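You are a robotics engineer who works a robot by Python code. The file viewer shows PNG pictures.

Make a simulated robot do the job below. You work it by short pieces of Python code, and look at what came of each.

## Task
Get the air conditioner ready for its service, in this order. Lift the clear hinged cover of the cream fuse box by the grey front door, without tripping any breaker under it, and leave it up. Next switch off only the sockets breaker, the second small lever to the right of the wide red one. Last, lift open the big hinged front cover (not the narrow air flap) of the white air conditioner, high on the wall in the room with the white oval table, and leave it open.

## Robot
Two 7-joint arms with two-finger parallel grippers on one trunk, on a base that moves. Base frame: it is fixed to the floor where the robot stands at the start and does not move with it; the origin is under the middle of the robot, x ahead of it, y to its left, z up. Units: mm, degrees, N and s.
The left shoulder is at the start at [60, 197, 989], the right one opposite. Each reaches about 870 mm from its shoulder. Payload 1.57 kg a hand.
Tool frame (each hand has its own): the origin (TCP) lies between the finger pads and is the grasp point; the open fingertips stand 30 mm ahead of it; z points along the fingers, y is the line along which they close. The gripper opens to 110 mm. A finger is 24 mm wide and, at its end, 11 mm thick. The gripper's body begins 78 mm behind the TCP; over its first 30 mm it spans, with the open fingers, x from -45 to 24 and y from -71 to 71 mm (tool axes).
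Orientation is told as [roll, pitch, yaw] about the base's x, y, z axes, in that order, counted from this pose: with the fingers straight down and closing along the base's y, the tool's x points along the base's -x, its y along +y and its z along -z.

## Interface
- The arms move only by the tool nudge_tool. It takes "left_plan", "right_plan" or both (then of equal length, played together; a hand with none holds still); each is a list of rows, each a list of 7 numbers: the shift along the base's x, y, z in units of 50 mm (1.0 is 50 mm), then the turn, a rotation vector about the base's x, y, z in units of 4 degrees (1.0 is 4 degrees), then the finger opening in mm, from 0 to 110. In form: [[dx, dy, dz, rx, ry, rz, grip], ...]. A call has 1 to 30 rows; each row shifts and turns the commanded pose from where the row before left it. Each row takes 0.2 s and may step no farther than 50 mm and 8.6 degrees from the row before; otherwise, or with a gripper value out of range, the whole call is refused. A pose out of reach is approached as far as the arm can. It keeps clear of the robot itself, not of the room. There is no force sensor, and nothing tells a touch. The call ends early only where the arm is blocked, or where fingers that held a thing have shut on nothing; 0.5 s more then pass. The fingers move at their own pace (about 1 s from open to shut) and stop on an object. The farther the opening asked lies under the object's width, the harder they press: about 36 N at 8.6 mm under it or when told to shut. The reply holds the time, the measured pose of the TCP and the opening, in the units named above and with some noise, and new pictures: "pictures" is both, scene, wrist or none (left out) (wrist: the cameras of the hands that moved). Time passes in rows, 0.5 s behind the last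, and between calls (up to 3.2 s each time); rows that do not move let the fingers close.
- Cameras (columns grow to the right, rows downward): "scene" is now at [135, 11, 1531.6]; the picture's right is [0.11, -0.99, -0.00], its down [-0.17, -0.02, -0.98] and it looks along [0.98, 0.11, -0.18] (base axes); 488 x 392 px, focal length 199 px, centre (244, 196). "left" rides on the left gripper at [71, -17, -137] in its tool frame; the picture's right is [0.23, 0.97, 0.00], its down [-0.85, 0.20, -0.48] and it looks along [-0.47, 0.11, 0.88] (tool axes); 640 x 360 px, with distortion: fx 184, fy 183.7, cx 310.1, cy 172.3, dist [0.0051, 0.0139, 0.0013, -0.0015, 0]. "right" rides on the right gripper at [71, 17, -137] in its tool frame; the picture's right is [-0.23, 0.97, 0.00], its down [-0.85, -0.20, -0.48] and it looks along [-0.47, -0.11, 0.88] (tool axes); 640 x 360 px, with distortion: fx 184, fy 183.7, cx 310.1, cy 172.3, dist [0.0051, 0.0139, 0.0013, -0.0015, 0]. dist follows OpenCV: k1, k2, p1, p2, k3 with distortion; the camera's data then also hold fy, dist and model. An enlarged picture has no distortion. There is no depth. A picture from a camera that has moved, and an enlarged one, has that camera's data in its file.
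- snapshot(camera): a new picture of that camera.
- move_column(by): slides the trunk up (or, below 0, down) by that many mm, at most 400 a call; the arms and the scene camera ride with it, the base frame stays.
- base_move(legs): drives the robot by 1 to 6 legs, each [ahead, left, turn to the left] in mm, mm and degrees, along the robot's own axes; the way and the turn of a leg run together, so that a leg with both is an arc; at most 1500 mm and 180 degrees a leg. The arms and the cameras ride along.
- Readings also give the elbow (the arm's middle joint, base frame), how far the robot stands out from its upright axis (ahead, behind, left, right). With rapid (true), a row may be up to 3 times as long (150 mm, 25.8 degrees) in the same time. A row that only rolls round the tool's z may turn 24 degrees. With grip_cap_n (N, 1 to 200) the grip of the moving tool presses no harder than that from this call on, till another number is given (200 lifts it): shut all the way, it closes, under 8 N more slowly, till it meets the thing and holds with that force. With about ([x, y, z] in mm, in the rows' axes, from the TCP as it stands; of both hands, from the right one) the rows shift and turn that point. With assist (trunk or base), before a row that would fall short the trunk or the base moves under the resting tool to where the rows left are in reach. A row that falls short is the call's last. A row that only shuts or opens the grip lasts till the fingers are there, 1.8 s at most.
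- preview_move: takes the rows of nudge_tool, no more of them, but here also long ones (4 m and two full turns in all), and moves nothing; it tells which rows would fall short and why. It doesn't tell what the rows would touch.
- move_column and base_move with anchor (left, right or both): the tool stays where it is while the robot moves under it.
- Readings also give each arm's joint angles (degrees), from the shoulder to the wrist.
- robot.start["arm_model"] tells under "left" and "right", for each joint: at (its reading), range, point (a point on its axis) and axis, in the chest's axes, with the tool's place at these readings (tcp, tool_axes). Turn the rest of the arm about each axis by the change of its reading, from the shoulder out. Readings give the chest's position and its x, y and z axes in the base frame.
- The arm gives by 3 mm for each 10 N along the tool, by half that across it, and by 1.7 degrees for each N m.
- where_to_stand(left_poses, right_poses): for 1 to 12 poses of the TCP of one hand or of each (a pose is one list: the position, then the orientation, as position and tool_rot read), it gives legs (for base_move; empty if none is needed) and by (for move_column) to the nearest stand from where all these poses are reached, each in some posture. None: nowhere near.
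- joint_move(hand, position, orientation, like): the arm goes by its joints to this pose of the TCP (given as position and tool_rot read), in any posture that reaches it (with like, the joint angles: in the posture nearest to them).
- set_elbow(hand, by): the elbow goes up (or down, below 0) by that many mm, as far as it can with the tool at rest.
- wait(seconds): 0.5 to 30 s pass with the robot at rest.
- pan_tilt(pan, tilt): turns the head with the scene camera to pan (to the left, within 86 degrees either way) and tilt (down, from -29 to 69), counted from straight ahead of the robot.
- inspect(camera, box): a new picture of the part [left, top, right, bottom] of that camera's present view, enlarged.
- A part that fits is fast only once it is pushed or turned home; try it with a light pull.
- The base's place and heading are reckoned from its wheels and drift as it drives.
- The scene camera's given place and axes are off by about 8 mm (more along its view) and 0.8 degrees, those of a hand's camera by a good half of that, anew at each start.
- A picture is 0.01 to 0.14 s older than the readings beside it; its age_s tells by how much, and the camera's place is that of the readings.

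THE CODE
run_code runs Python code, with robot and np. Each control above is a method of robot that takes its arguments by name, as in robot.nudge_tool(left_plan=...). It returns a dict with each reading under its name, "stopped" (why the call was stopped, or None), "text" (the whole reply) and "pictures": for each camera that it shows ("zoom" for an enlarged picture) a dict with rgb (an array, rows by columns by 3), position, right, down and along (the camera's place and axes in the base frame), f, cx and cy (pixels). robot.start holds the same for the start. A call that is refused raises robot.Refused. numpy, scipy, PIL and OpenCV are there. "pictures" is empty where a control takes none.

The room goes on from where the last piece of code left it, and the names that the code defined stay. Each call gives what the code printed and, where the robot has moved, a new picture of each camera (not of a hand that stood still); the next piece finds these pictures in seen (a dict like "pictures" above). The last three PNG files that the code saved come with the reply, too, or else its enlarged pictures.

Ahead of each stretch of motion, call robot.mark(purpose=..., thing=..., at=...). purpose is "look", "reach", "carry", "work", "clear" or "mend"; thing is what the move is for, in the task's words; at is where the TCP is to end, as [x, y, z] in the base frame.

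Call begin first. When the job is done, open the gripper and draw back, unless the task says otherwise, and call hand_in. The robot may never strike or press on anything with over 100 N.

Request:
begin()

```text
The code runs in /workdir/runs/start0.
time_s: 0.0
left_position: [438.3, 103.5, 998.3]
left_tool_rot: [0.0, 0.1, 0.0]
left_width: 110.1
left_joint angles: [-12.1, 8.4, 2.2, 96.9, -0.3, 74.6, 14.3]
left_elbow: [139.3, 181.7, 1290.4]
right_position: [380.6, -239.0, 1000.2]
right_tool_rot: [0.0, 0.1, 0.1]
right_width: 109.9
right_joint angles: [3.1, -3.6, -4.3, 110.8, -0.3, 72.7, -7.3]
right_elbow: [76.0, -200.0, 1299.6]
trunk travel left (down, up): [-484.0, 506.0]
robot x, y, heading: [-1.1, 1.6, -0.0]
stands out: [483.0, 331.0, 304.0, 311.0]
chest position: [2.0, 0.2, 988.4]
chest axes: [[1.0, 0.0, -0.0015], [0.0, 1.0, 0.0004], [0.0015, -0.0004, 1.0]]
head pan, tilt: [6.4, 10.0]
at 0 s; pictures: scene, right, left
```

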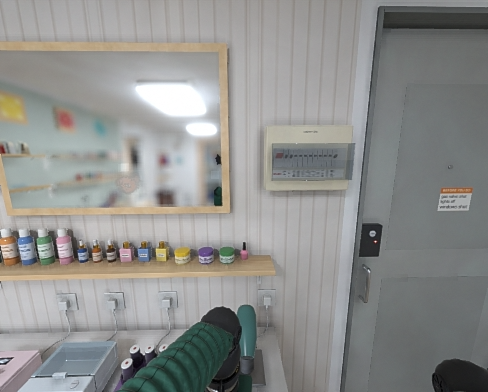

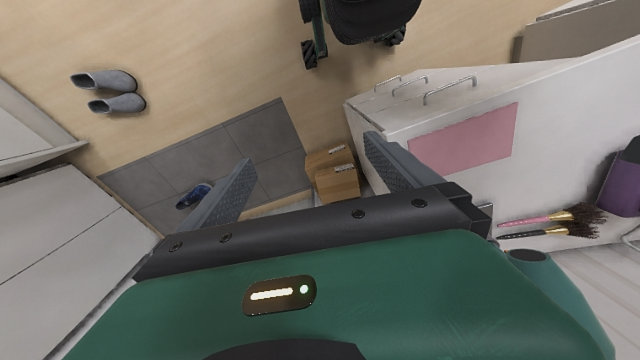

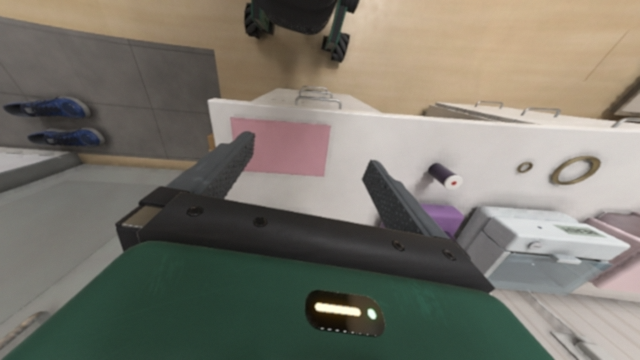

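```python
import json
from PIL import Image
print({k:v for k,v in robot.start.items() if k not in('pictures','text')})
for k,p in robot.start['pictures'].items(): print(k,{a:b for a,b in p.items() if a!='rgb'})
r=robot.inspect(camera='scene',box=[255,110,365,200])
z0=r['pictures']['zoom']
print({a:b for a,b in z0.items() if a!='rgb'}, z0['rgb'].shape)
print(r['text'])
```

```text
{'stopped': None, 'time_s': 0.0, 'left_position': [438.3, 103.5, 998.3], 'left_tool_rot': [0.0, 0.1, 0.0], 'left_width': 110.1, 'left_joint angles': [-12.1, 8.4, 2.2, 96.9, -0.3, 74.6, 14.3], 'left_elbow': [139.3, 181.7, 1290.4], 'right_position': [380.6, -239.0, 1000.2], 'right_tool_rot': [0.0, 0.1, 0.1], 'right_width': 109.9, 'right_joint angles': [3.1, -3.6, -4.3, 110.8, -0.3, 72.7, -7.3], 'right_elbow': [76.0, -200.0, 1299.6], 'trunk travel left (down, up)': [-484.0, 506.0], 'robot x, y, heading': [-1.1, 1.6, -0.0], 'stands out': [483.0, 331.0, 304.0, 311.0], 'chest position': [2.0, 0.2, 988.4], 'chest axes': [[1.0, 0.0, -0.0015], [0.0, 1.0, 0.0004], [0.0015, -0.0004, 1.0]], 'head pan, tilt': [6.4, 10.0], 'arm_model': {'left': {'at': [-12.06, 8.41, 2.2, 96.93, -0.34, 74.64, 14.33], 'range': [[-129.0, 129.0], [-18.0, 155.0], [-147.0, 147.0], [2.0, 147.0], [-164.0, 164.0], [-115.0, 115.0], [-172.0, 172.0]], 'point': [[58.6, 197.5, -99.0], [58.5, 197.6, 1.0], [71.7, 194.8, 93.2], [136.4, 179.5, 303.2], [238.1, 153.8, 311.4], [434.7, 103.6, 256.1], [434.9, 103.5, 186.1]], 'axis': [[-0.0015, 0.0004, 1.0], [0.209, 0.9779, -0.0001], [-0.1414, 0.0302, -0.9895], [0.246, 0.9693, -0.0056], [-0.9348, 0.2387, 0.2629], [0.2475, 0.9689, 0.0001], [-0.0021, 0.0004, 1.0]], 'slides': [False, False, False, False, False, False, False], 'tcp': [435.2, 103.5, 13.1], 'tool_axes': [[-1.0, 0.0, -0.0021], [0.0, 1.0,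 -0.0004], [0.0021, -0.0004, -1.0]]}, 'right': {'at': [3.15, -3.61, -4.27, 110.84, -0.29, 72.74, -7.32], 'range': [[-129.0, 129.0], [-18.0, 155.0], [-147.0, 147.0], [2.0, 147.0], [-164.0, 164.0], [-115.0, 115.0], [-172.0, 172.0]], 'point': [[58.6, -196.8, -98.9], [58.5, -196.8, 1.1], [52.5, -196.5, 94.1], [73.6, -200.2, 313.4], [177.8, -213.8, 318.1], [377.2, -239.4, 256.1], [377.3, -239.4, 186.1]], 'axis': [[0.0015, -0.0004, -1.0], [0.0549, 0.9985, -0.0003], [-0.0644, 0.0038, 0.9979], [0.1289, 0.9916, 0.0045], [0.9477, -0.1218, -0.2949], [0.1274, 0.9918, -0.0003], [0.0019, -0.0005, -1.0]], 'slides': [False, False, False, False, False, False, False], 'tcp': [377.6, -239.5, 13.1], 'tool_axes': [[-1.0, 0.0001, -0.0019], [0.0001, 1.0, -0.0005], [0.0019, -0.0005, -1.0]]}}}
scene {'position': array([ 135. ,   11. , 1531.6]), 'right': array([ 1.122e-01, -9.937e-01, -6.000e-04]), 'down': array([-0.1741, -0.0191, -0.9846]), 'along': array([ 0.9783,  0.1105, -0.1751]), 'f': 198.8, 'cx': 244.0, 'cy': 196.0, 'age_s': 0.042}
right {'position': array([ 310.3, -222.9, 1136.7]), 'right': array([ 2.263e-01,  9.740e-01, -1.000e-04]), 'down': array([ 0.856 , -0.1988,  0.4772]), 'along': array([ 0.4648, -0.1081, -0.8788]), 'f': 184.0, 'cx': 310.1, 'cy': 172.3, 'fy': 183.7, 'dist': array([ 0.0051,  0.0139,  0.0013, -0.0015,  0.    ]), 'model': 'radial', 'age_s': 0.024}
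left {'position': array([ 367.6,   86.7, 1134.2]), 'right': array([-2.272e-01,  9.738e-01,  9.000e-04]), 'down': array([0.8555, 0.1992, 0.4779]), 'along': array([ 0.4653,  0.1094, -0.8784]), 'f': 184.0, 'cx': 310.1, 'cy': 172.3, 'fy': 183.7, 'dist': array([ 0.0051,  0.0139,  0.0013, -0.0015,  0.    ]), 'model': 'radial', 'age_s': 0.03}
{'position': array([ 135. ,   11. , 1531.6]), 'right': array([ 1.122e-01, -9.937e-01, -6.000e-04]), 'down': array([-0.1741, -0.0191, -0.9846]), 'along': array([ 0.9783,  0.1105, -0.1751]), 'f': 866.0, 'cx': -43.5, 'cy': 374.6, 'age_s': 0.042} (392, 488, 3)
4.36 times; it has an f, cx and cy of its own
at 0 s; pictures: 002_zoom.png
```

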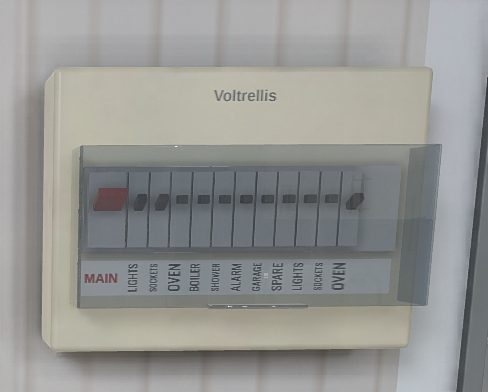

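```python
import cv2
from scipy.spatial.transform import Rotation as Rot
np.set_printoptions(precision=1,suppress=True)
def ray(p,u,v):
    if 'dist' in p and p.get('dist') is not None:
        K=np.array([[p['f'],0,p['cx']],[0,p.get('fy',p['f']),p['cy']],[0,0,1]])
        x,y=cv2.undistortPoints(np.array([[[u,v]]],float),K,np.array(p['dist'],float))[0,0]
    else:
        x=(u-p['cx'])/p['f'];y=(v-p['cy'])/p['f']
    d=np.array(p['along'])+x*np.array(p['right'])+y*np.array(p['down'])
    return np.array(p['position'],float),d/np.linalg.norm(d)
def hit(p,u,v,ax,val):
    o,d=ray(p,u,v); return o+d*(val-o[ax])/d[ax]
def hitp(p,u,v,p0,n):
    o,d=ray(p,u,v); return o+d*((np.array(p0)-o)@n)/(d@n)
def proj(p,X):
    q=np.array(X,float)-p['position']
    x,y,z=q@p['right'],q@p['down'],q@p['along']
    if p.get('dist') is not None:
        K=np.array([[p['f'],0,p['cx']],[0,p.get('fy',p['f']),p['cy']],[0,0,1]])
        return cv2.projectPoints(np.array([[x,y,z]]),np.zeros(3),np.zeros(3),K,np.array(p['dist'],float))[0][0,0]
    return np.array([p['cx']+p['f']*x/z,p['cy']+p['f']*y/z])
def tri(obs):
    A=np.zeros((3,3));b=np.zeros(3);R=[]
    for p,u,v in obs:
        o,d=ray(p,u,v);M=np.eye(3)-np.outer(d,d);A+=M;b+=M@o;R.append((o,M))
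    X=np.linalg.solve(A,b)
    return X,[round(float(np.linalg.norm(M@(X-o))),1) for o,M in R]
def save(p,name,s=1):
    im=Image.fromarray(p['rgb'] if isinstance(p,dict) else p)
    if s!=1: im=im.resize((int(im.width*s),int(im.height*s)),Image.LANCZOS)
    im.save(name)
def zoom(cam,box,name=None,s=2):
    z=robot.inspect(camera=cam,box=box)['pictures']['zoom']
    if name: save(z,name,s)
    return z
S0=robot.start['pictures']
z1=zoom('scene',[258,135,318,195],'a.png')
z2=zoom('scene',[300,135,360,195],'b.png')
# floor / wall line in left hand cam
for uv in [(90,164),(190,168),(205,160)]: print(hit(S0['left'],*uv,2,0))
for uv in [(245,210),(313,190)]: print(hit(S0['right'],*uv,2,0))
save(S0['right'],'c.png',2)
```

```text
[ 1234.4 -1201.4     0. ]
[1121.9 -583.7    0. ]
[1036.2 -482.4    0. ]
[1125.1 -939.     0. ]
[1062.1 -375.6    0. ]
at 0 s; pictures: a.png, b.png, c.png
```

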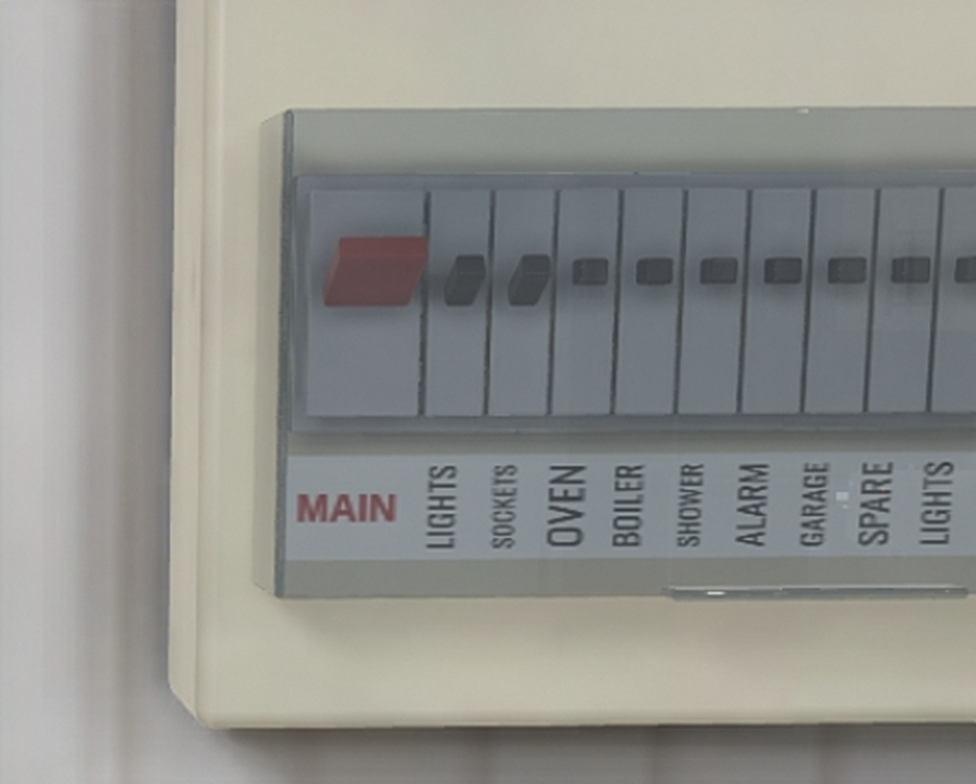

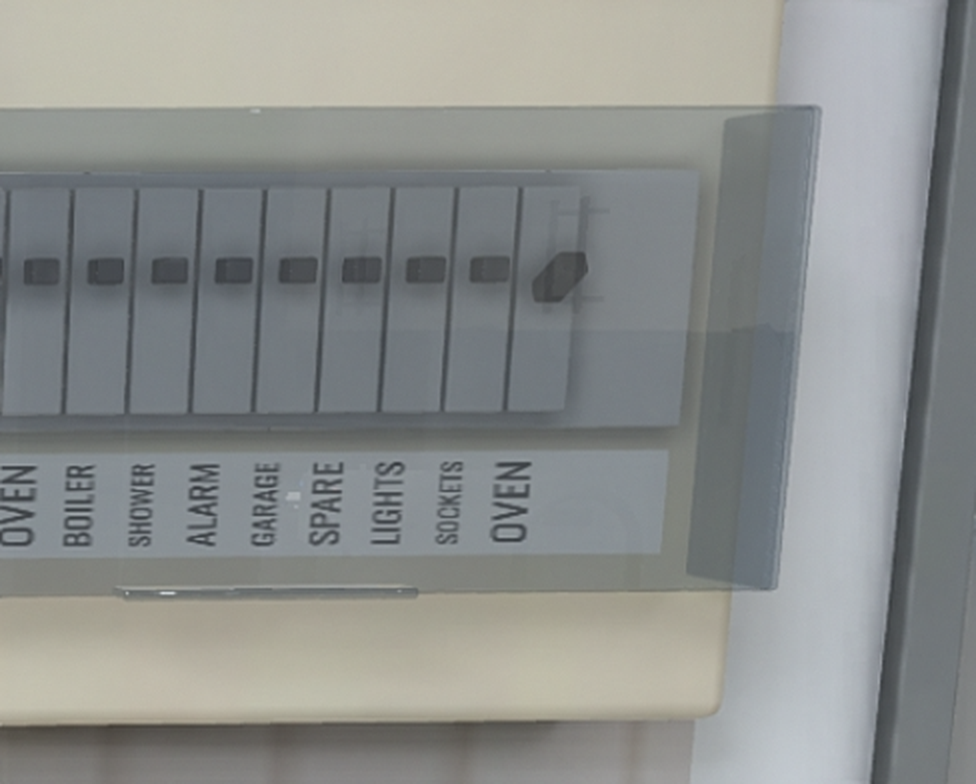

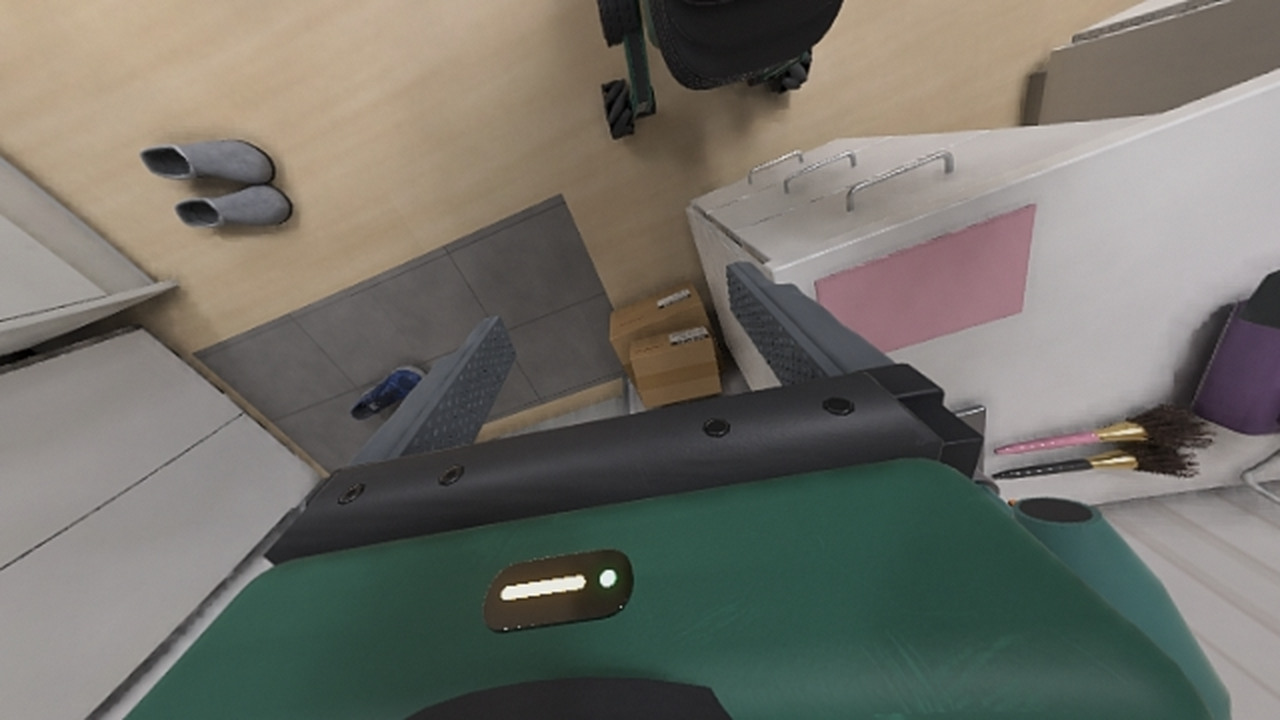

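```python
for X in (800,850,900):
    print(X)
    for n,(p,u,v) in dict(l0=(z1,427/2,190/2),l8=(z1,945/2,187/2),l8b=(z2,392/2,187/2),l11=(z2,581/2,186/2),tl=(z1,289/2,110/2),tr=(z2,820/2,105/2),bl=(z1,278/2,597/2),br=(z2,777/2,589/2)).items():
        print(n,hit(p,u,v,0,X))
s=S0['scene']
for uv in [(0,42),(228,43),(7,215),(230,213),(0,276),(275,272),(378,7),(487,7)]: print(uv,hit(s,*uv,0,950))
# table edge
for Z in (720,750,780):
  print(Z,[hit(S0['left'],*uv,2,Z) for uv in [(208,99),(420,115),(630,129)]],hit(S0['right'],386,135,2,Z))
print(tri([(S0['left'],208,99),(S0['right'],386,135)]))
print(tri([(S0['left'],231,117),(S0['right'],407.5,140.5)]))
print(tri([(S0['left'],331,125),(S0['right'],518,102)]))
print(tri([(S0['left'],213,49),(S0['right'],281,97)]))
save(S0['left'],'c.png',2);save(s,'a.png',2.5)
```

```text
800
l0 [ 800.   -41.1 1566.6]
l8 [ 800.  -163.9 1566.5]
l8b [ 800.  -162.9 1566.5]
l11 [ 800.  -206.4 1566.5]
tl [ 800.    -7.1 1586. ]
tr [ 800.  -258.8 1584.7]
bl [ 800.    -7.2 1466. ]
br [ 800.  -259.4 1470.6]
850
l0 [ 850.   -45.1 1569.2]
l8 [ 850.  -177.  1569.1]
l8b [ 850.  -176.  1569.1]
l11 [ 850.  -222.8 1569.1]
tl [ 850.    -8.4 1590.1]
tr [ 850.  -279.1 1588.7]
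bl [ 850.    -8.6 1461.1]
br [ 850.  -279.8 1466. ]
900
l0 [ 900.   -49.  1571.9]
l8 [ 900.  -190.2 1571.8]
l8b [ 900.  -189.1 1571.8]
l11 [ 900.  -239.1 1571.7]
tl [ 900.    -9.8 1594.2]
tr [ 900.  -299.4 1592.7]
bl [ 900.   -10.  1456.1]
br [ 900.  -300.1 1461.4]
(0, 42) [ 950.  1134.7 2023.2]
(228, 43) [ 950.   162.6 1962.1]
(7, 215) [ 950.  1284.2 1267.3]
(230, 213) [ 950.   163.5 1310.5]
(0, 276) [ 950.  1409.8  928.1]
(275, 272) [ 950.   -34.4 1047.8]
(378, 7) [ 950.  -350.7 2039.9]
(487, 7) [ 950.  -679.9 2015.3]
720 [array([ 464.7, -109.5,  720. ]), array([393.1, 340.1, 720. ]), array([333.5, 766.3, 720. ])] [474.3 -80.1 720. ]
750 [array([457.7, -95.3, 750. ]), array([391.2, 321.7, 750. ]), array([336. , 717.1, 750. ])] [462.5 -90.4 750. ]
780 [array([450.7, -81.1, 780. ]), array([389.4, 303.4, 780. ]), array([338.4, 667.9, 780. ])] [ 450.7 -100.7  780. ]
(array([457.9, -92.6, 756.9]), [1.8, 1.8])
(array([481. , -48.8, 758. ]), [1.0, 1.0])
(array([450.9, 150.2, 756.9]), [0.8, 0.8])
(array([ 386.5, -409.2,   18.8]), [5.4, 5.4])
at 0 s; pictures: c.png, a.png
```

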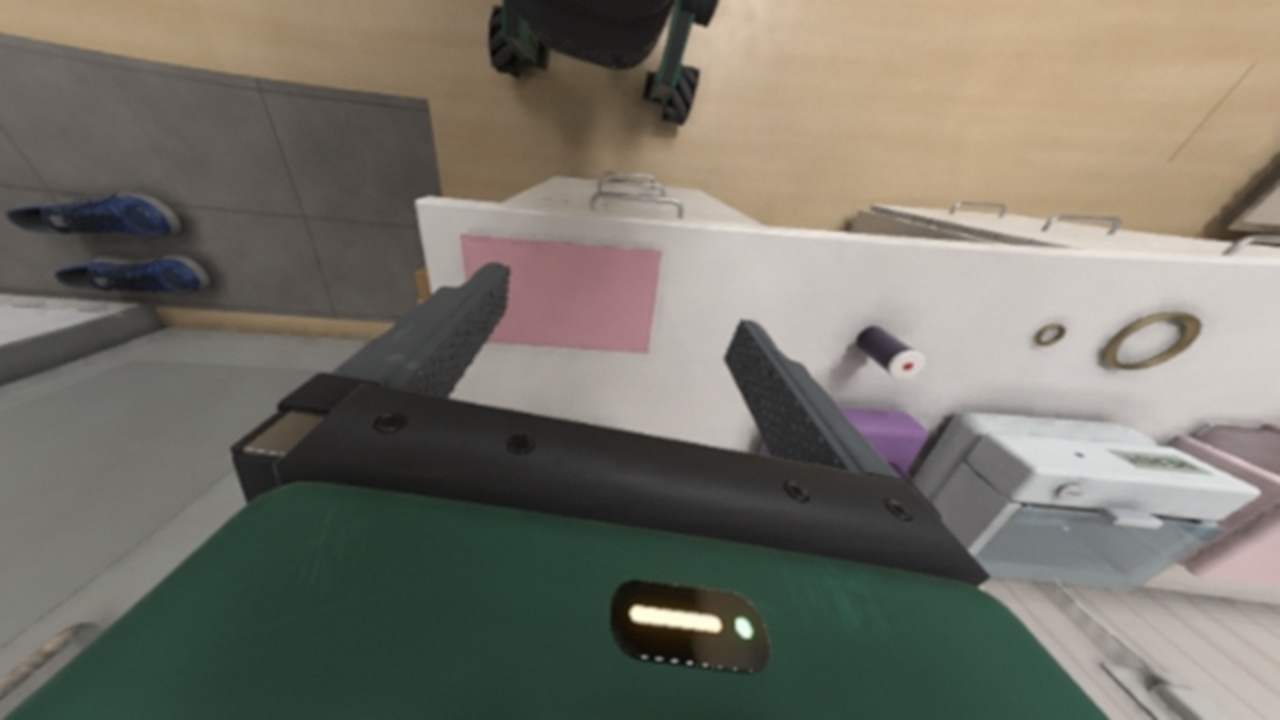

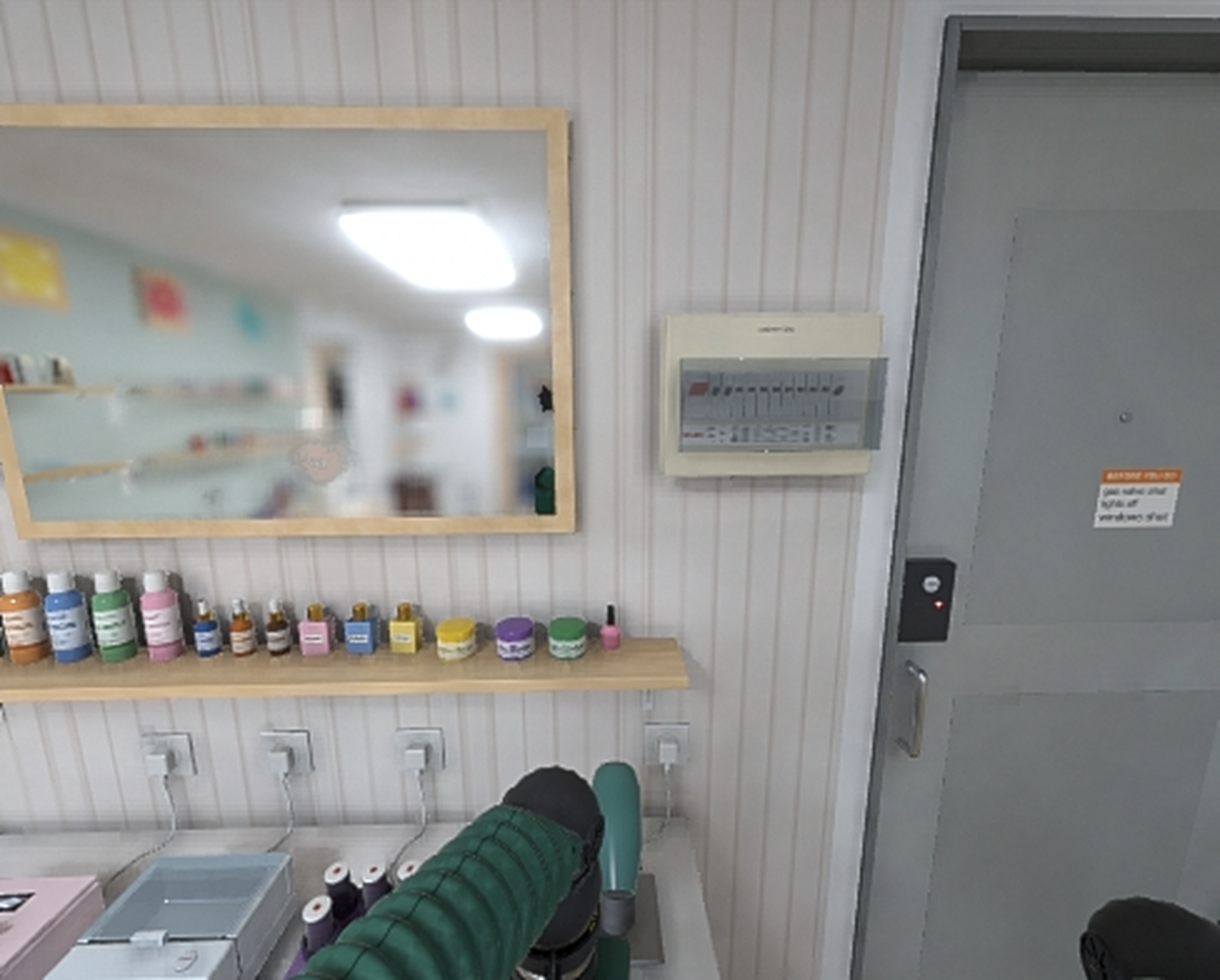

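```python
th=np.radians(8.5);N=np.array([np.cos(th),np.sin(th),0]);L=np.array([-np.sin(th),np.cos(th),0]);U=np.array([0,0,1.])
W=np.array([N,L,U])
for uv in [(686,818),(330,826),(50,833)]: print(W@hit(s,uv[0]/2.5,uv[1]/2.5,2,757))
for uv in [(1050,583),(1270,603)]: print(W@hit(S0['left'],uv[0]/2,uv[1]/2,2,757))
for uv in [(1100,505),(1240,487)]: print(W@hit(S0['right'],uv[0]/2,uv[1]/2,2,757))
for X in (820,850,880):
    print(X)
    for n,(p,u,v) in dict(l0=(z1,427/2,190/2),l8=(z1,945/2,187/2),l11=(z2,581/2,186/2),tl=(z1,289/2,110/2),tr=(z2,820/2,105/2),bl=(z1,278/2,597/2),br=(z2,777/2,589/2),lipl=(z2,124/2,596/2),lipr=(z2,417/2,594/2)).items():
        print(n,W@hitp(p,u,v,N*X,N))
print(W@hitp(s,688/2.5,682/2.5,N*830,N),W@hitp(s,675/2.5,638/2.5,N*950,N))
```

```text
[ 945.3 -181.5  757. ]
[951.6 481.6 757. ]
[954.8 984.6 757. ]
[978.6 810.3 757. ]
[ 956.7 1102.6  757. ]
[965.9 207.5 757. ]
[965.8 343.6 757. ]
820
l0 [ 820.  -167.  1568.5]
l8 [ 820.  -303.1 1569.4]
l11 [ 820.  -352.1 1569.8]
tl [ 820.  -130.5 1588.5]
tr [ 820.  -413.8 1590.4]
bl [ 820.  -130.7 1463. ]
br [ 820.  -414.6 1464. ]
lipl [ 820.  -236.8 1462.8]
lipr [ 820.  -316.2 1463. ]
850
l0 [ 850.  -173.9 1570.1]
l8 [ 850.  -316.  1571.1]
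l11 [ 850.  -367.1 1571.4]
tl [ 850.  -135.8 1591. ]
tr [ 850.  -431.6 1593. ]
bl [ 850. -136. 1460.]
br [ 850.  -432.4 1461. ]
lipl [ 850.  -246.7 1459.8]
lipr [ 850.  -329.7 1460. ]
880
l0 [ 880.  -180.8 1571.7]
l8 [ 880.  -328.8 1572.8]
l11 [ 880.  -382.2 1573.1]
tl [ 880.  -141.2 1593.5]
tr [ 880.  -449.3 1595.6]
bl [ 880.  -141.4 1457. ]
br [ 880.  -450.1 1458.1]
lipl [ 880.  -256.7 1456.8]
lipr [ 880.  -343.1 1457. ]
[ 830.  -153.7 1107.7] [ 950.  -153.2 1119.9]
at 0 s; pictures: none, as the robot has not moved
```

```python
for uv in [(680,123),(505,75)]: print('wheel',hit(S0['left'],uv[0]/2,uv[1]/2,2,50))
print('wheel',hit(S0['right'],620/2,138/2,2,50))
print('cab foot',W@hit(S0['left'],560/2,177/2,2,60),W@hit(S0['left'],700/2,189/2,2,60))
X,e=tri([(S0['left'],560/2,177/2),(S0['right'],692/2,203/2)]);print('cab',W@X,e)
X,e=tri([(S0['left'],595/2,195/2),(S0['right'],850/2,188/2)]);print('handle',W@X,e)
X,e=tri([(s,617/2.5,775/2.5),(S0['right'],1200/2,719/2)]);print('lamp',W@X,e)
R0=np.diag([-1.,1,-1])
def Rtool(rpy): return Rot.from_euler('xyz',rpy,degrees=True).as_matrix()@R0
def rpy_of(R): return Rot.from_matrix(R@R0.T).as_euler('xyz',degrees=True)
def pose_tip(tipW,el,yaw=8.5):
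    R=Rtool([0,-90-el,yaw]); return list(W.T@np.array(tipW,float)-30*R[:,2])+list(rpy_of(R))
P=[pose_tip([830,-280,1450],30),pose_tip([750,-280,1580],30),pose_tip([900,-280,1710],35),pose_tip([850,-205,1590],5)]
print(np.array(P))
print(robot.where_to_stand(right_poses=P)['text'])
```

```text
wheel [286.7 224.2  50. ]
wheel [ 289.8 -211.4   50. ]
wheel [ 295.  -219.6   50. ]
cab foot [ 464.9 -120.7   60. ] [463.6 256.   60. ]
cab [ 474.6 -127.7   32.4] [8.0, 8.0]
handle [437.7   3.2 596.7] [1.5, 1.5]
lamp [ 745.   -37.6 1016.1] [4.7, 4.7]
[[ 836.6 -158.1 1435.  -180.   -60.  -171.5]
 [ 757.5 -169.9 1565.  -180.   -60.  -171.5]
 [ 907.2 -147.5 1692.8 -180.   -55.  -171.5]
 [ 841.4  -81.5 1587.4  180.   -85.  -171.5]]
legs: [[150.0, 0.0, 0.0], [0.0, 0.0, 15.0]]
by: 400.0
at 0 s; pictures: scene
```

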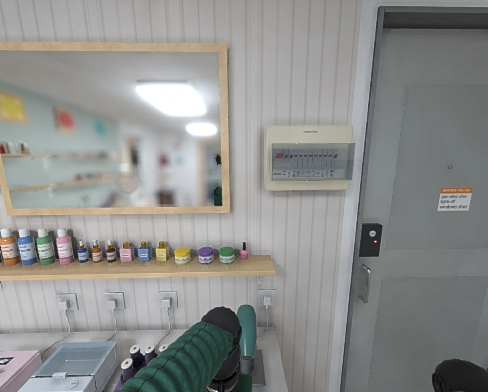

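```python
from scipy.optimize import least_squares
AM=robot.start['arm_model']
def fk(hand,q,pts=False):
    m=AM[hand];R=np.eye(3);t=np.zeros(3);P=[]
    for i in range(7):
        p=np.array(m['point'][i]);a=np.array(m['axis'][i]);a=a/np.linalg.norm(a)
        P.append(R@p+t)
        Ri=Rot.from_rotvec(a*np.radians(q[i]-m['at'][i])).as_matrix()
        t=t+R@(p-Ri@p);R=R@Ri
    T=R@np.array(m['tcp'])+t;RT=R@np.array(m['tool_axes']).T
    return (T,RT,P) if pts else (T,RT)
def ik(hand,T,RT,q0):
    rg=np.array(AM[hand]['range']);q0=np.clip(np.array(q0,float),rg[:,0]+1.1,rg[:,1]-1.1)
    def f(q):
        t,R=fk(hand,q)
        return np.r_[t-T,300*Rot.from_matrix(R@RT.T).as_rotvec(),0.02*(q-q0)]
    r=least_squares(f,q0,bounds=(rg[:,0]+1,rg[:,1]-1))
    return r.x,np.linalg.norm(r.fun[:6])
Rw=lambda el,yaw=0: Rtool([0,-90-el,yaw])
for fwd,h in [(80,350),(100,350),(100,400)]:
    print(fwd,h);q=robot.start['right_joint angles']
    for tip,el in [([650,-290,1330],-40),([760,-285,1400],10),([830,-280,1450],20),([750,-280,1580],25),([830,-280,1700],35),([900,-280,1710],35),([850,-205,1590],5)]:
        R=Rw(el);T=np.array(tip)-30*R[:,2]-np.array([fwd+2,0,988+h])
        q,e=ik('right',T,R,q);print(tip,el,q,round(e,1),fk('right',q,1)[2][3])
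```

```text
80 350
[650, -290, 1330] -40 [  9.2   0.6  -8.1 123.5  61.7  15.  -72.1] 0.1 [  95.2 -207.8  311.4]
[760, -285, 1400] 10 [  14.7   27.    -0.5  121.9  163.    69.9 -171. ] 6.1 [ 225.  -240.9  262.1]
[830, -280, 1450] 20 [  16.3   36.5    4.   102.2  163.    69.1 -171. ] 16.3 [ 263.7 -254.2  230. ]
[750, -280, 1580] 25 [  30.7   14.7   18.2  114.7  163.    64.1 -171. ] 9.2 [ 159.6 -244.1  293.2]
[830, -280, 1700] 35 [  24.    27.2   17.7   80.8  163.    51.9 -171. ] 11.9 [ 219.7 -257.   262.2]
[900, -280, 1710] 35 [  16.1   42.1   13.7   53.9  163.    40.3 -171. ] 5.7 [ 285.4 -253.4  208.7]
[850, -205, 1590] 5 [ -28.2   22.   -38.5   88.7  163.    23.9 -150.1] 0.1 [ 193.9 -149.   278.9]
100 350
[650, -290, 1330] -40 [  2.9  -2.8 -15.1 127.2  62.   14.9 -73.5] 0.1 [  76.4 -206.9  313.1]
[760, -285, 1400] 10 [  14.1   24.8   -1.9  126.3  163.    72.2 -171. ] 4.5 [ 215.2 -237.3  268.6]
[830, -280, 1450] 20 [  16.4   33.9    3.2  107.3  163.    71.6 -171. ] 15.8 [ 253.1 -251.8  239.6]
[750, -280, 1580] 25 [  35.2   11.8   22.1  119.1  163.    65.4 -171. ] 7.8 [ 143.8 -240.9  298.7]
[830, -280, 1700] 35 [  26.9   23.6   19.7   86.5  163.    53.9 -171. ] 12.2 [ 201.6 -256.2  272.7]
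[900, -280, 1710] 35 [  18.3   37.2   14.7   62.4  163.    43.8 -171. ] 8.1 [ 265.4 -255.6  228.1]
[850, -205, 1590] 5 [ -34.9   19.3  -45.2   93.8  163.    25.5 -150.2] 0.1 [ 176.  -145.   286.2]
100 400
[650, -290, 1330] -40 [   4.2    2.9  -14.5  131.9  102.1   15.  -114.2] 0.1 [ 107.5 -209.2  309.7]
[760, -285, 1400] 10 [  11.7   33.3   -5.3  125.8  163.    80.4 -171. ] 8.3 [ 253.3 -240.6  241.7]
[830, -280, 1450] 20 [  14.7   40.7    0.6  107.   163.    78.3 -171. ] 19.0 [ 280.1 -254.4  214. ]
[750, -280, 1580] 25 [  23.1   17.1    8.5  122.1  163.    74.6 -171. ] 10.3 [ 174.7 -240.9  288. ]
[830, -280, 1700] 35 [  24.3   26.    15.5   91.8  163.    62.  -171. ] 15.5 [ 214.1 -256.9  265.5]
[900, -280, 1710] 35 [  18.3   38.6   13.    69.1  163.    52.  -171. ] 12.6 [ 270.3 -258.4  222.7]
[850, -205, 1590] 5 [ -47.4   30.7  -64.8   99.8  163.    36.1 -137.1] 0.1 [197.8 -92.  260.7]
at 0 s; pictures: none, as the robot has not moved
```

```python
robot.mark(purpose='reach',thing='clear cover of the fuse box',at=[837,-158,1435])
r=robot.move_column(by=350);print(r['text'])
s1=robot.snapshot(camera='scene')['pictures']['scene']
def zoom_at(cam,p,X,w,name=None,s=2):
    u,v=proj(p,X);H,Wd=p['rgb'].shape[:2];h=w*H/Wd
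    return zoom(cam,[int(u-w/2),int(v-h/2),int(u+w/2),int(v+h/2)],name,s)
z3=zoom_at('scene',s1,W.T@[850,-275,1540],90,'a.png')
z0b=z0;save(z0,'b.png',2)
```

```text
time_s: 4.8
left_position: [437.9, 101.2, 1347.0]
left_tool_rot: [0.0, 0.1, 0.0]
left_width: 110.1
left_joint angles: [-12.6, 8.4, 1.7, 97.1, -0.3, 74.5, 14.3]
left_elbow: [138.2, 179.9, 1640.1]
right_position: [381.0, -240.8, 1347.5]
right_tool_rot: [0.0, 0.2, 0.1]
right_width: 109.9
right_joint angles: [3.8, -3.5, -3.6, 111.0, -0.2, 72.6, -7.3]
right_elbow: [76.6, -201.7, 1651.7]
trunk travel left (down, up): [-834.0, 156.0]
robot x, y, heading: [-1.1, 1.6, -0.0]
stands out: [484.0, 331.0, 304.0, 311.0]
chest position: [2.3, -0.3, 1337.8]
chest axes: [[1.0, 0.0, -0.0016], [0.0, 1.0, 0.0004], [0.0016, -0.0004, 1.0]]
head pan, tilt: [6.4, 10.0]
at 5 s; pictures: scene, right, left, a.png, b.png
```

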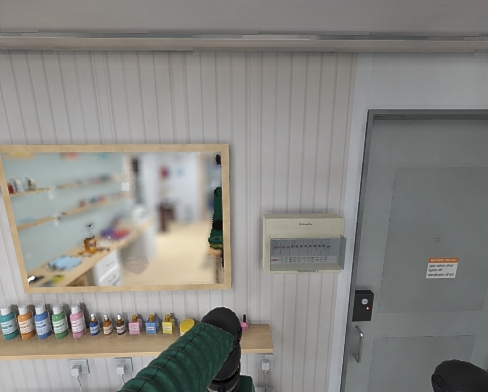

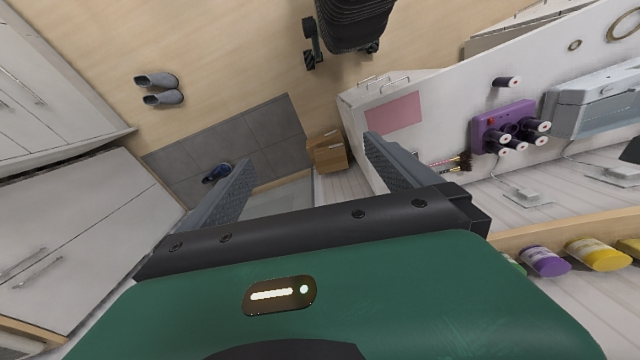

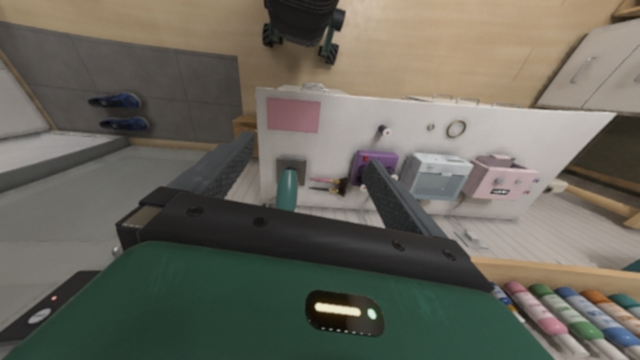

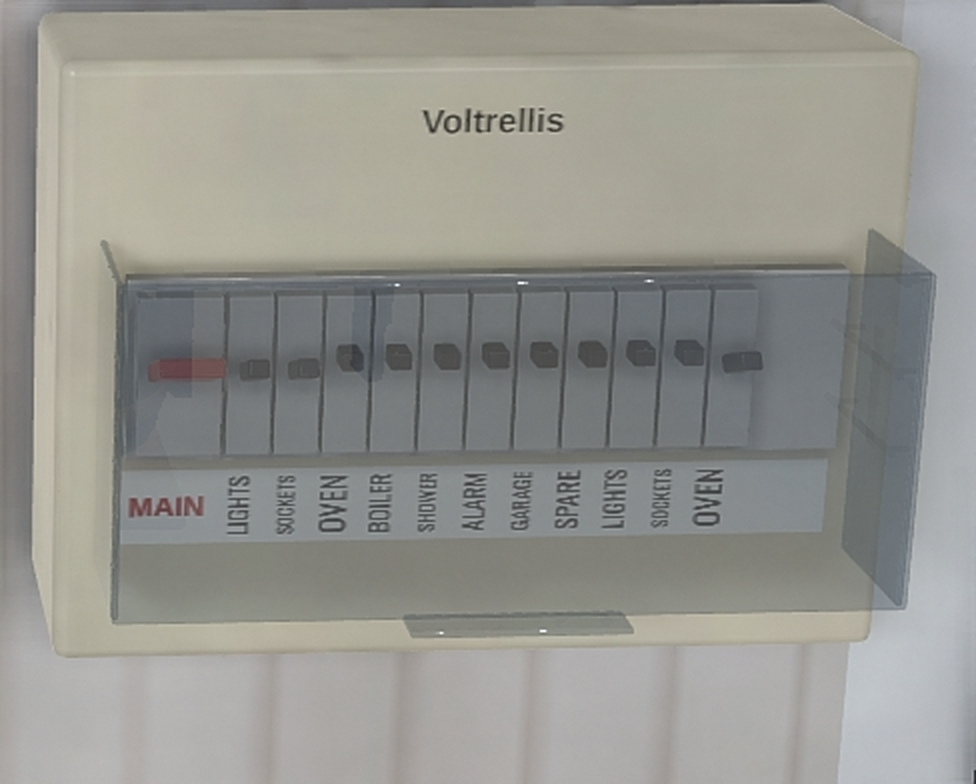

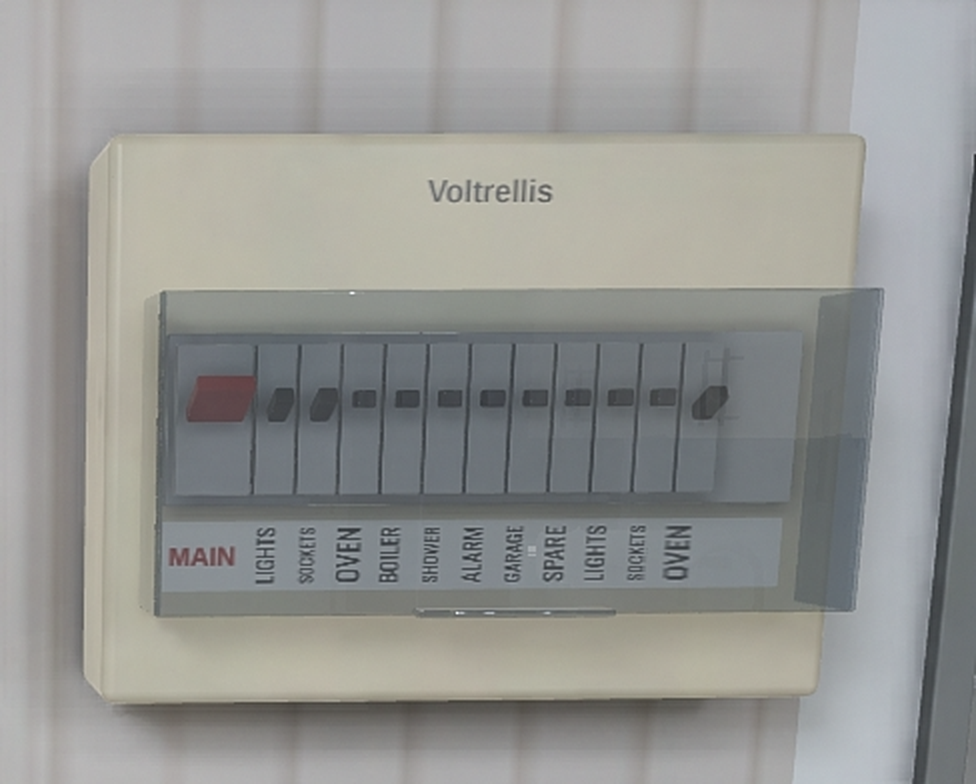

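```python
def T2(*obs):
    X,e=tri([(p,u/2,v/2) for p,u,v in obs]);return W@X,e
pts=dict(
 tr=[(z0,884,288),(z3,936,273)], br=[(z0,855,610),(z3,905,608)],
 tl=[(z0,162,291),(z3,122,283)], bl=[(z0,157,616),(z3,113,621)],
 cheek_t=[(z0,822,297),(z3,870,230)], cheek_b=[(z0,798,599),(z3,843,547)],
 lipl=[(z0,421,614),(z3,411,637)], lipr=[(z0,616,612),(z3,634,631)],
 boxtr=[(z0,865,138),(z3,917,58)], boxbr=[(z0,815,693),(z3,868,639)],
 V=[(z0,434,201),(z3,431,134)],
 red_tr=[(z1,428,237),(z3,227,362)],red_tl=[(z1,341,238),(z3,161,363)],
 sock_tr=[(z1,550,255),(z3,319,364)],sock_tl=[(z1,524,255),(z3,299,364)],
 li_tr=[(z1,486,255),(z3,269,365)],
 ov_tr=[(z1,608,260),(z3,363,356)],ov_tl=[(z1,580,260),(z3,343,356)],
 l1t=[(z1,492,190),(z3,275,293)],l2t=[(z1,557,190),(z3,324,292)],l2b=[(z1,549,414),(z3,320,452)])
for k,o in pts.items(): print(k,*T2(*o))
z4=zoom_at('scene',s1,W.T@[850,-205,1565],40,'a.png')
```

```text
tr [ 834.6 -423.2 1591.7] [0.4, 0.4]
br [ 835.6 -424.2 1462.7] [0.3, 0.3]
tl [ 839.8 -134.7 1590.3] [1.3, 1.3]
bl [ 840.5 -135.2 1460.9] [0.6, 0.6]
cheek_t [ 876.6 -421.5 1591.5] [0.4, 0.4]
cheek_b [ 877.4 -422.8 1463.5] [0.1, 0.1]
lipl [ 822.7 -238.6 1463. ] [0.4, 0.4]
lipr [ 823.  -318.7 1463.5] [0.6, 0.6]
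boxtr [ 880.3 -435.7 1656.6] [0.2, 0.2]
boxbr [ 884.1 -438.9 1420.9] [0.8, 0.8]
V [ 878.6 -254.6 1630.2] [1.0, 1.0]
red_tr [ 845.5 -174.4 1557.5] [0.9, 0.9]
red_tl [ 846.1 -150.9 1557.3] [0.8, 0.8]
sock_tr [ 852.5 -209.7 1553. ] [0.7, 0.7]
sock_tl [ 852.8 -202.5 1553. ] [0.7, 0.7]
li_tr [ 852.3 -191.7 1553. ] [0.5, 0.5]
ov_tr [ 861.1 -228.2 1551.9] [0.6, 0.6]
ov_tl [ 861.4 -220.7 1551.9] [0.9, 0.9]
l1t [ 873.7 -198.3 1571.4] [0.6, 0.6]
l2t [ 873.8 -216.6 1571.5] [0.5, 0.5]
l2b [ 871.3 -216.6 1509.5] [0.8, 0.8]
at 5 s; pictures: a.png
```

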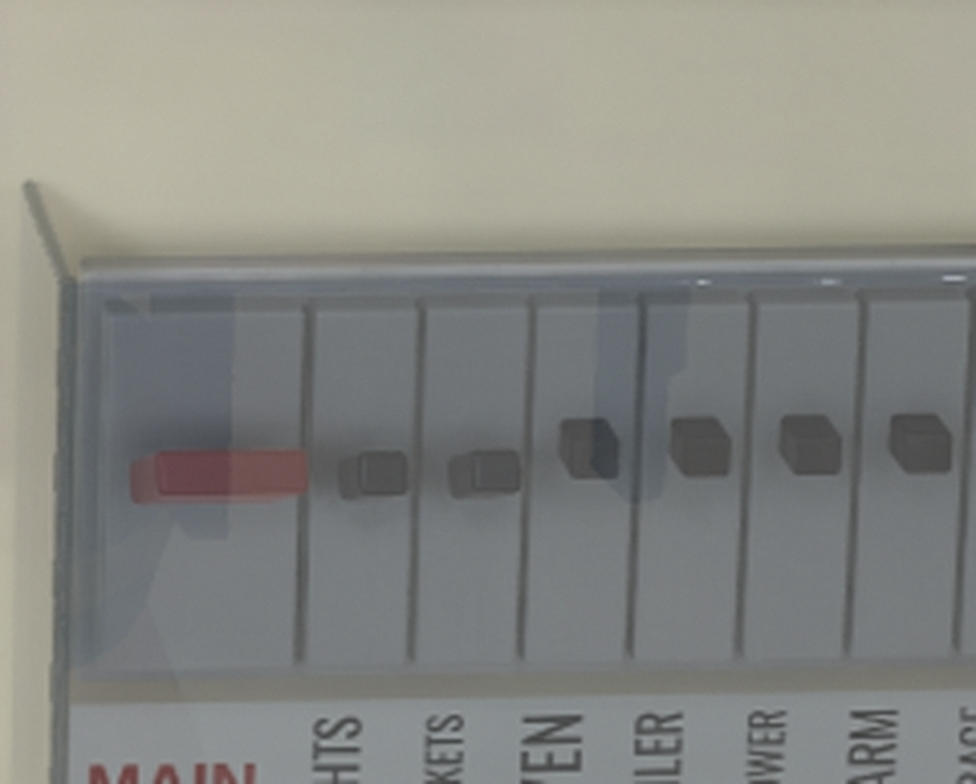

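```python
r=robot.base_move(legs=[[90,0,8.5]]);print(r['text']);last=r
from scipy.spatial.transform import Slerp
def cur(r,hand='right'): return np.array(r[hand+'_position'],float),Rtool(r[hand+'_tool_rot'])
def rows_through(start,wps,step=45,astep=8.0):
    # wps: (pos,R,grip[,step])
    p,R=start;rows=[]
    for w in wps:
        p2,R2,g=w[:3];st=w[3] if len(w)>3 else step
        rv=np.degrees(Rot.from_matrix(R2@R.T).as_rotvec());d=np.array(p2)-p
        n=max(1,int(np.ceil(max(np.linalg.norm(d)/st,np.linalg.norm(rv)/astep))))
        rows+=[[float(x) for x in list(d/n/50)+list(rv/n/4)+[g]]]*n
        p,R=np.array(p2),R2
    return rows
def tipW(tip,el,g,st=45,yaw=8.5):
    R=Rtool([0,-90-el,yaw]);return (W.T@np.array(tip,float)-30*R[:,2],R,g,st)
rows=rows_through(cur(last),[tipW([790,-279,1425],20,0)])
print(len(rows))
rr=rows_through(cur(last),[tipW([790,-279,1425],20,0),tipW([835,-279,1455],20,0),tipW([740,-279,1560],25,0),tipW([800,-279,1690],35,0),tipW([890,-279,1720],35,0)],step=45)
print(len(rr));print(robot.preview_move(right_plan=rr)['text'])
```

```text
time_s: 6.6
left_position: [508.2, 174.6, 1348.4]
left_tool_rot: [0.0, 0.2, 8.7]
left_width: 110.1
left_joint angles: [-12.6, 8.4, 1.7, 97.0, -0.3, 74.6, 14.3]
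left_elbow: [197.8, 207.0, 1638.8]
right_position: [502.7, -172.7, 1348.6]
right_tool_rot: [0.0, 0.2, 8.8]
right_width: 109.9
right_joint angles: [3.8, -3.6, -3.7, 110.9, -0.2, 72.7, -7.4]
right_elbow: [195.3, -176.7, 1651.6]
trunk travel left (down, up): [-834.0, 156.0]
robot x, y, heading: [92.7, 4.2, 9.0]
stands out: [484.0, 330.0, 293.0, 311.0]
chest position: [92.9, 6.6, 1338.7]
chest axes: [[0.9883, 0.1525, -0.0021], [-0.1525, 0.9883, 0.0003], [0.0022, 0.0, 1.0]]
head pan, tilt: [6.4, 10.0]
14
27
every row is in reach
at 7 s; pictures: scene, right, left
```

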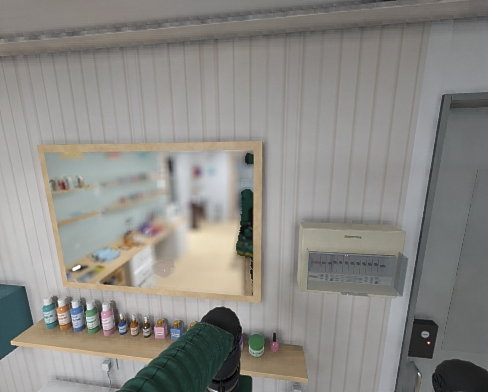

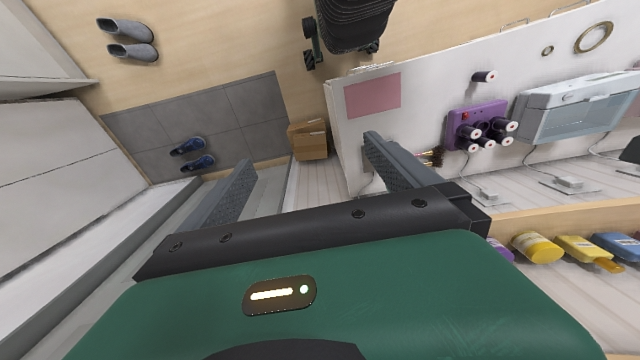

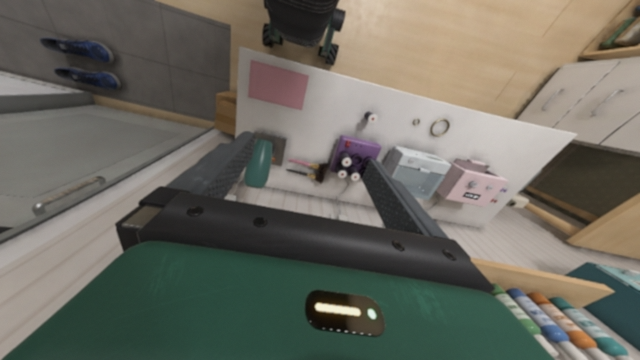

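```python
def go(wps,hand='right',**kw):
    global last
    rows=rows_through(cur(last,hand),wps)
    for i in range(0,len(rows),30):
        last=robot.nudge_tool(**{hand+'_plan':rows[i:i+30]},**kw)
        if last['stopped']: print('STOPPED',last['stopped']);break
    p,R=cur(last,hand)
    print(len(rows),'rows; tcp',p,'tipW',W@(p+30*R[:,2]),'dir',np.round(100*W@R[:,2]),'w',last[hand+'_width'],last[hand+'_joint angles'],'err',p-wps[-1][0])
w=tipW([790,-279,1428],20,0)
robot.mark(purpose='reach',thing='clear cover of the fuse box',at=[float(x) for x in w[0]])
go([w])
s2=robot.snapshot(camera='scene')['pictures']['scene'];h2=robot.snapshot(camera='right')['pictures']['right']
z5=zoom_at('scene',s2,W.T@[830,-279,1500],120,'a.png')
z6=zoom_at('right',h2,W.T@[823,-279,1463],200,'b.png',1.5)
```

```text
14 rows; tcp [ 741.3 -164.3 1406.3] tipW [ 738.9 -272.  1406.3] dir [100.   0.   0.] w 0.2 [-129.0, -17.0, -137.6, 129.7, -12.1, -51.3, -3.9] err [-53.4  -1.  -11.4]
at 11 s; pictures: scene, right, a.png, b.png
```

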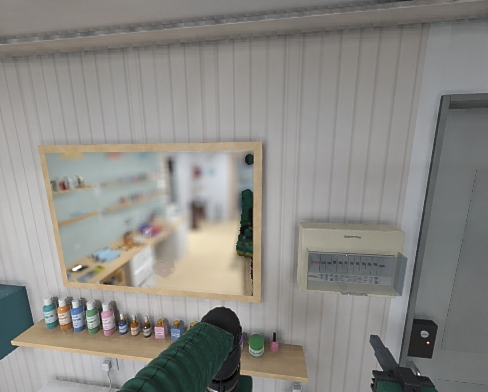

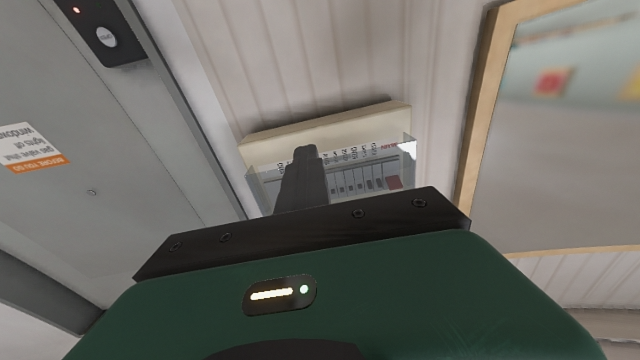

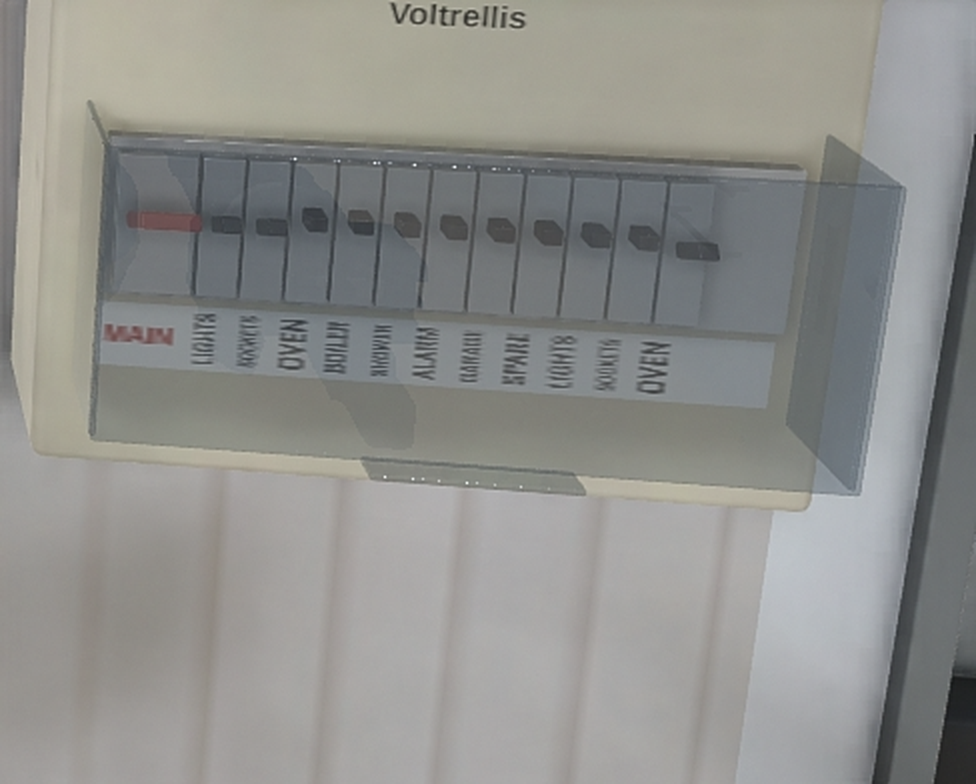

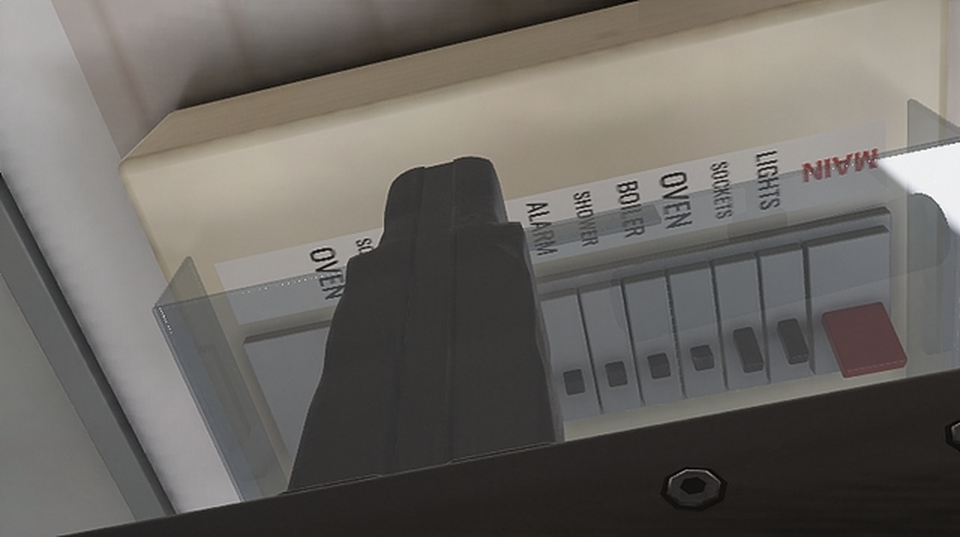

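```python
print(last['text'])
rr=rows_through(cur(last),[tipW([790,-279,1425],20,0),tipW([835,-279,1455],20,0),tipW([740,-279,1560],25,0),tipW([800,-279,1690],35,0),tipW([890,-279,1720],35,0)],step=45)
print(len(rr));print(robot.preview_move(right_plan=rr)['text'])
def chest(r): return np.array(r['chest position']),np.array(r['chest axes'])
def ikw(hand,w,q0,r=None):
    c,A=chest(r or last);return ik(hand,A@(w[0]-c),A@w[1],q0)
for q0 in ([10,30,0,110,0,-70,0],[-60,30,-70,110,0,-60,0],[60,60,60,110,0,-60,0]):
    print(ikw('right',w,q0))
```

```text
time_s: 10.6
left_position: [507.8, 174.3, 1348.7]
left_tool_rot: [0.1, 0.1, 8.7]
left_width: 110.1
left_joint angles: [-12.6, 8.4, 1.7, 97.0, -0.3, 74.7, 14.3]
left_elbow: [200.3, 207.3, 1640.4]
right_position: [741.3, -164.3, 1406.3]
right_tool_rot: [77.4, -90.0, -68.8]
right_width: 0.2
right_joint angles: [-129.0, -17.0, -137.6, 129.7, -12.1, -51.3, -3.9]
right_elbow: [279.9, -240.1, 1629.5]
right hand out of reach, approached as far as the arm can: row 12 (row 12: joint 1, 2 at its end (1 is at the shoulder); short by 12.0 mm and 4.0 degrees)
right joints allow a turn about the tool's z of: [170.0, -160.0]
trunk travel left (down, up): [-834.0, 156.0]
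robot x, y, heading: [92.6, 4.2, 9.0]
stands out: [648.0, 330.0, 293.0, 331.0]
chest position: [92.5, 6.2, 1338.1]
chest axes: [[0.9883, 0.1524, -0.0016], [-0.1524, 0.9883, 0.0006], [0.0017, -0.0004, 1.0]]
head pan, tilt: [6.4, 10.0]
16
right hand would fall short: row 1, 2, 3, 4, 5 (row 1: joint 1, 2 at its end (1 is at the shoulder); short by 17.0 mm and 6.0 degrees; another posture of the arm reaches the last pose; with assist the robot looks for a place from which the rows are in reach)
(array([ 11.5,  32.8,   0.1, 116. , -10.6, -79.3,   5.8]), np.float64(0.0022752889751291223))
(array([-30.1,  46.1, -51.5, 116. ,   2.8, -81.3,  35.2]), np.float64(0.007803980960000188))
(array([ 53.3,  46.6,  52.1, 115.9, -21.8, -70.9, -23.6]), np.float64(0.0031551117807306324))
at 11 s; pictures: scene
```

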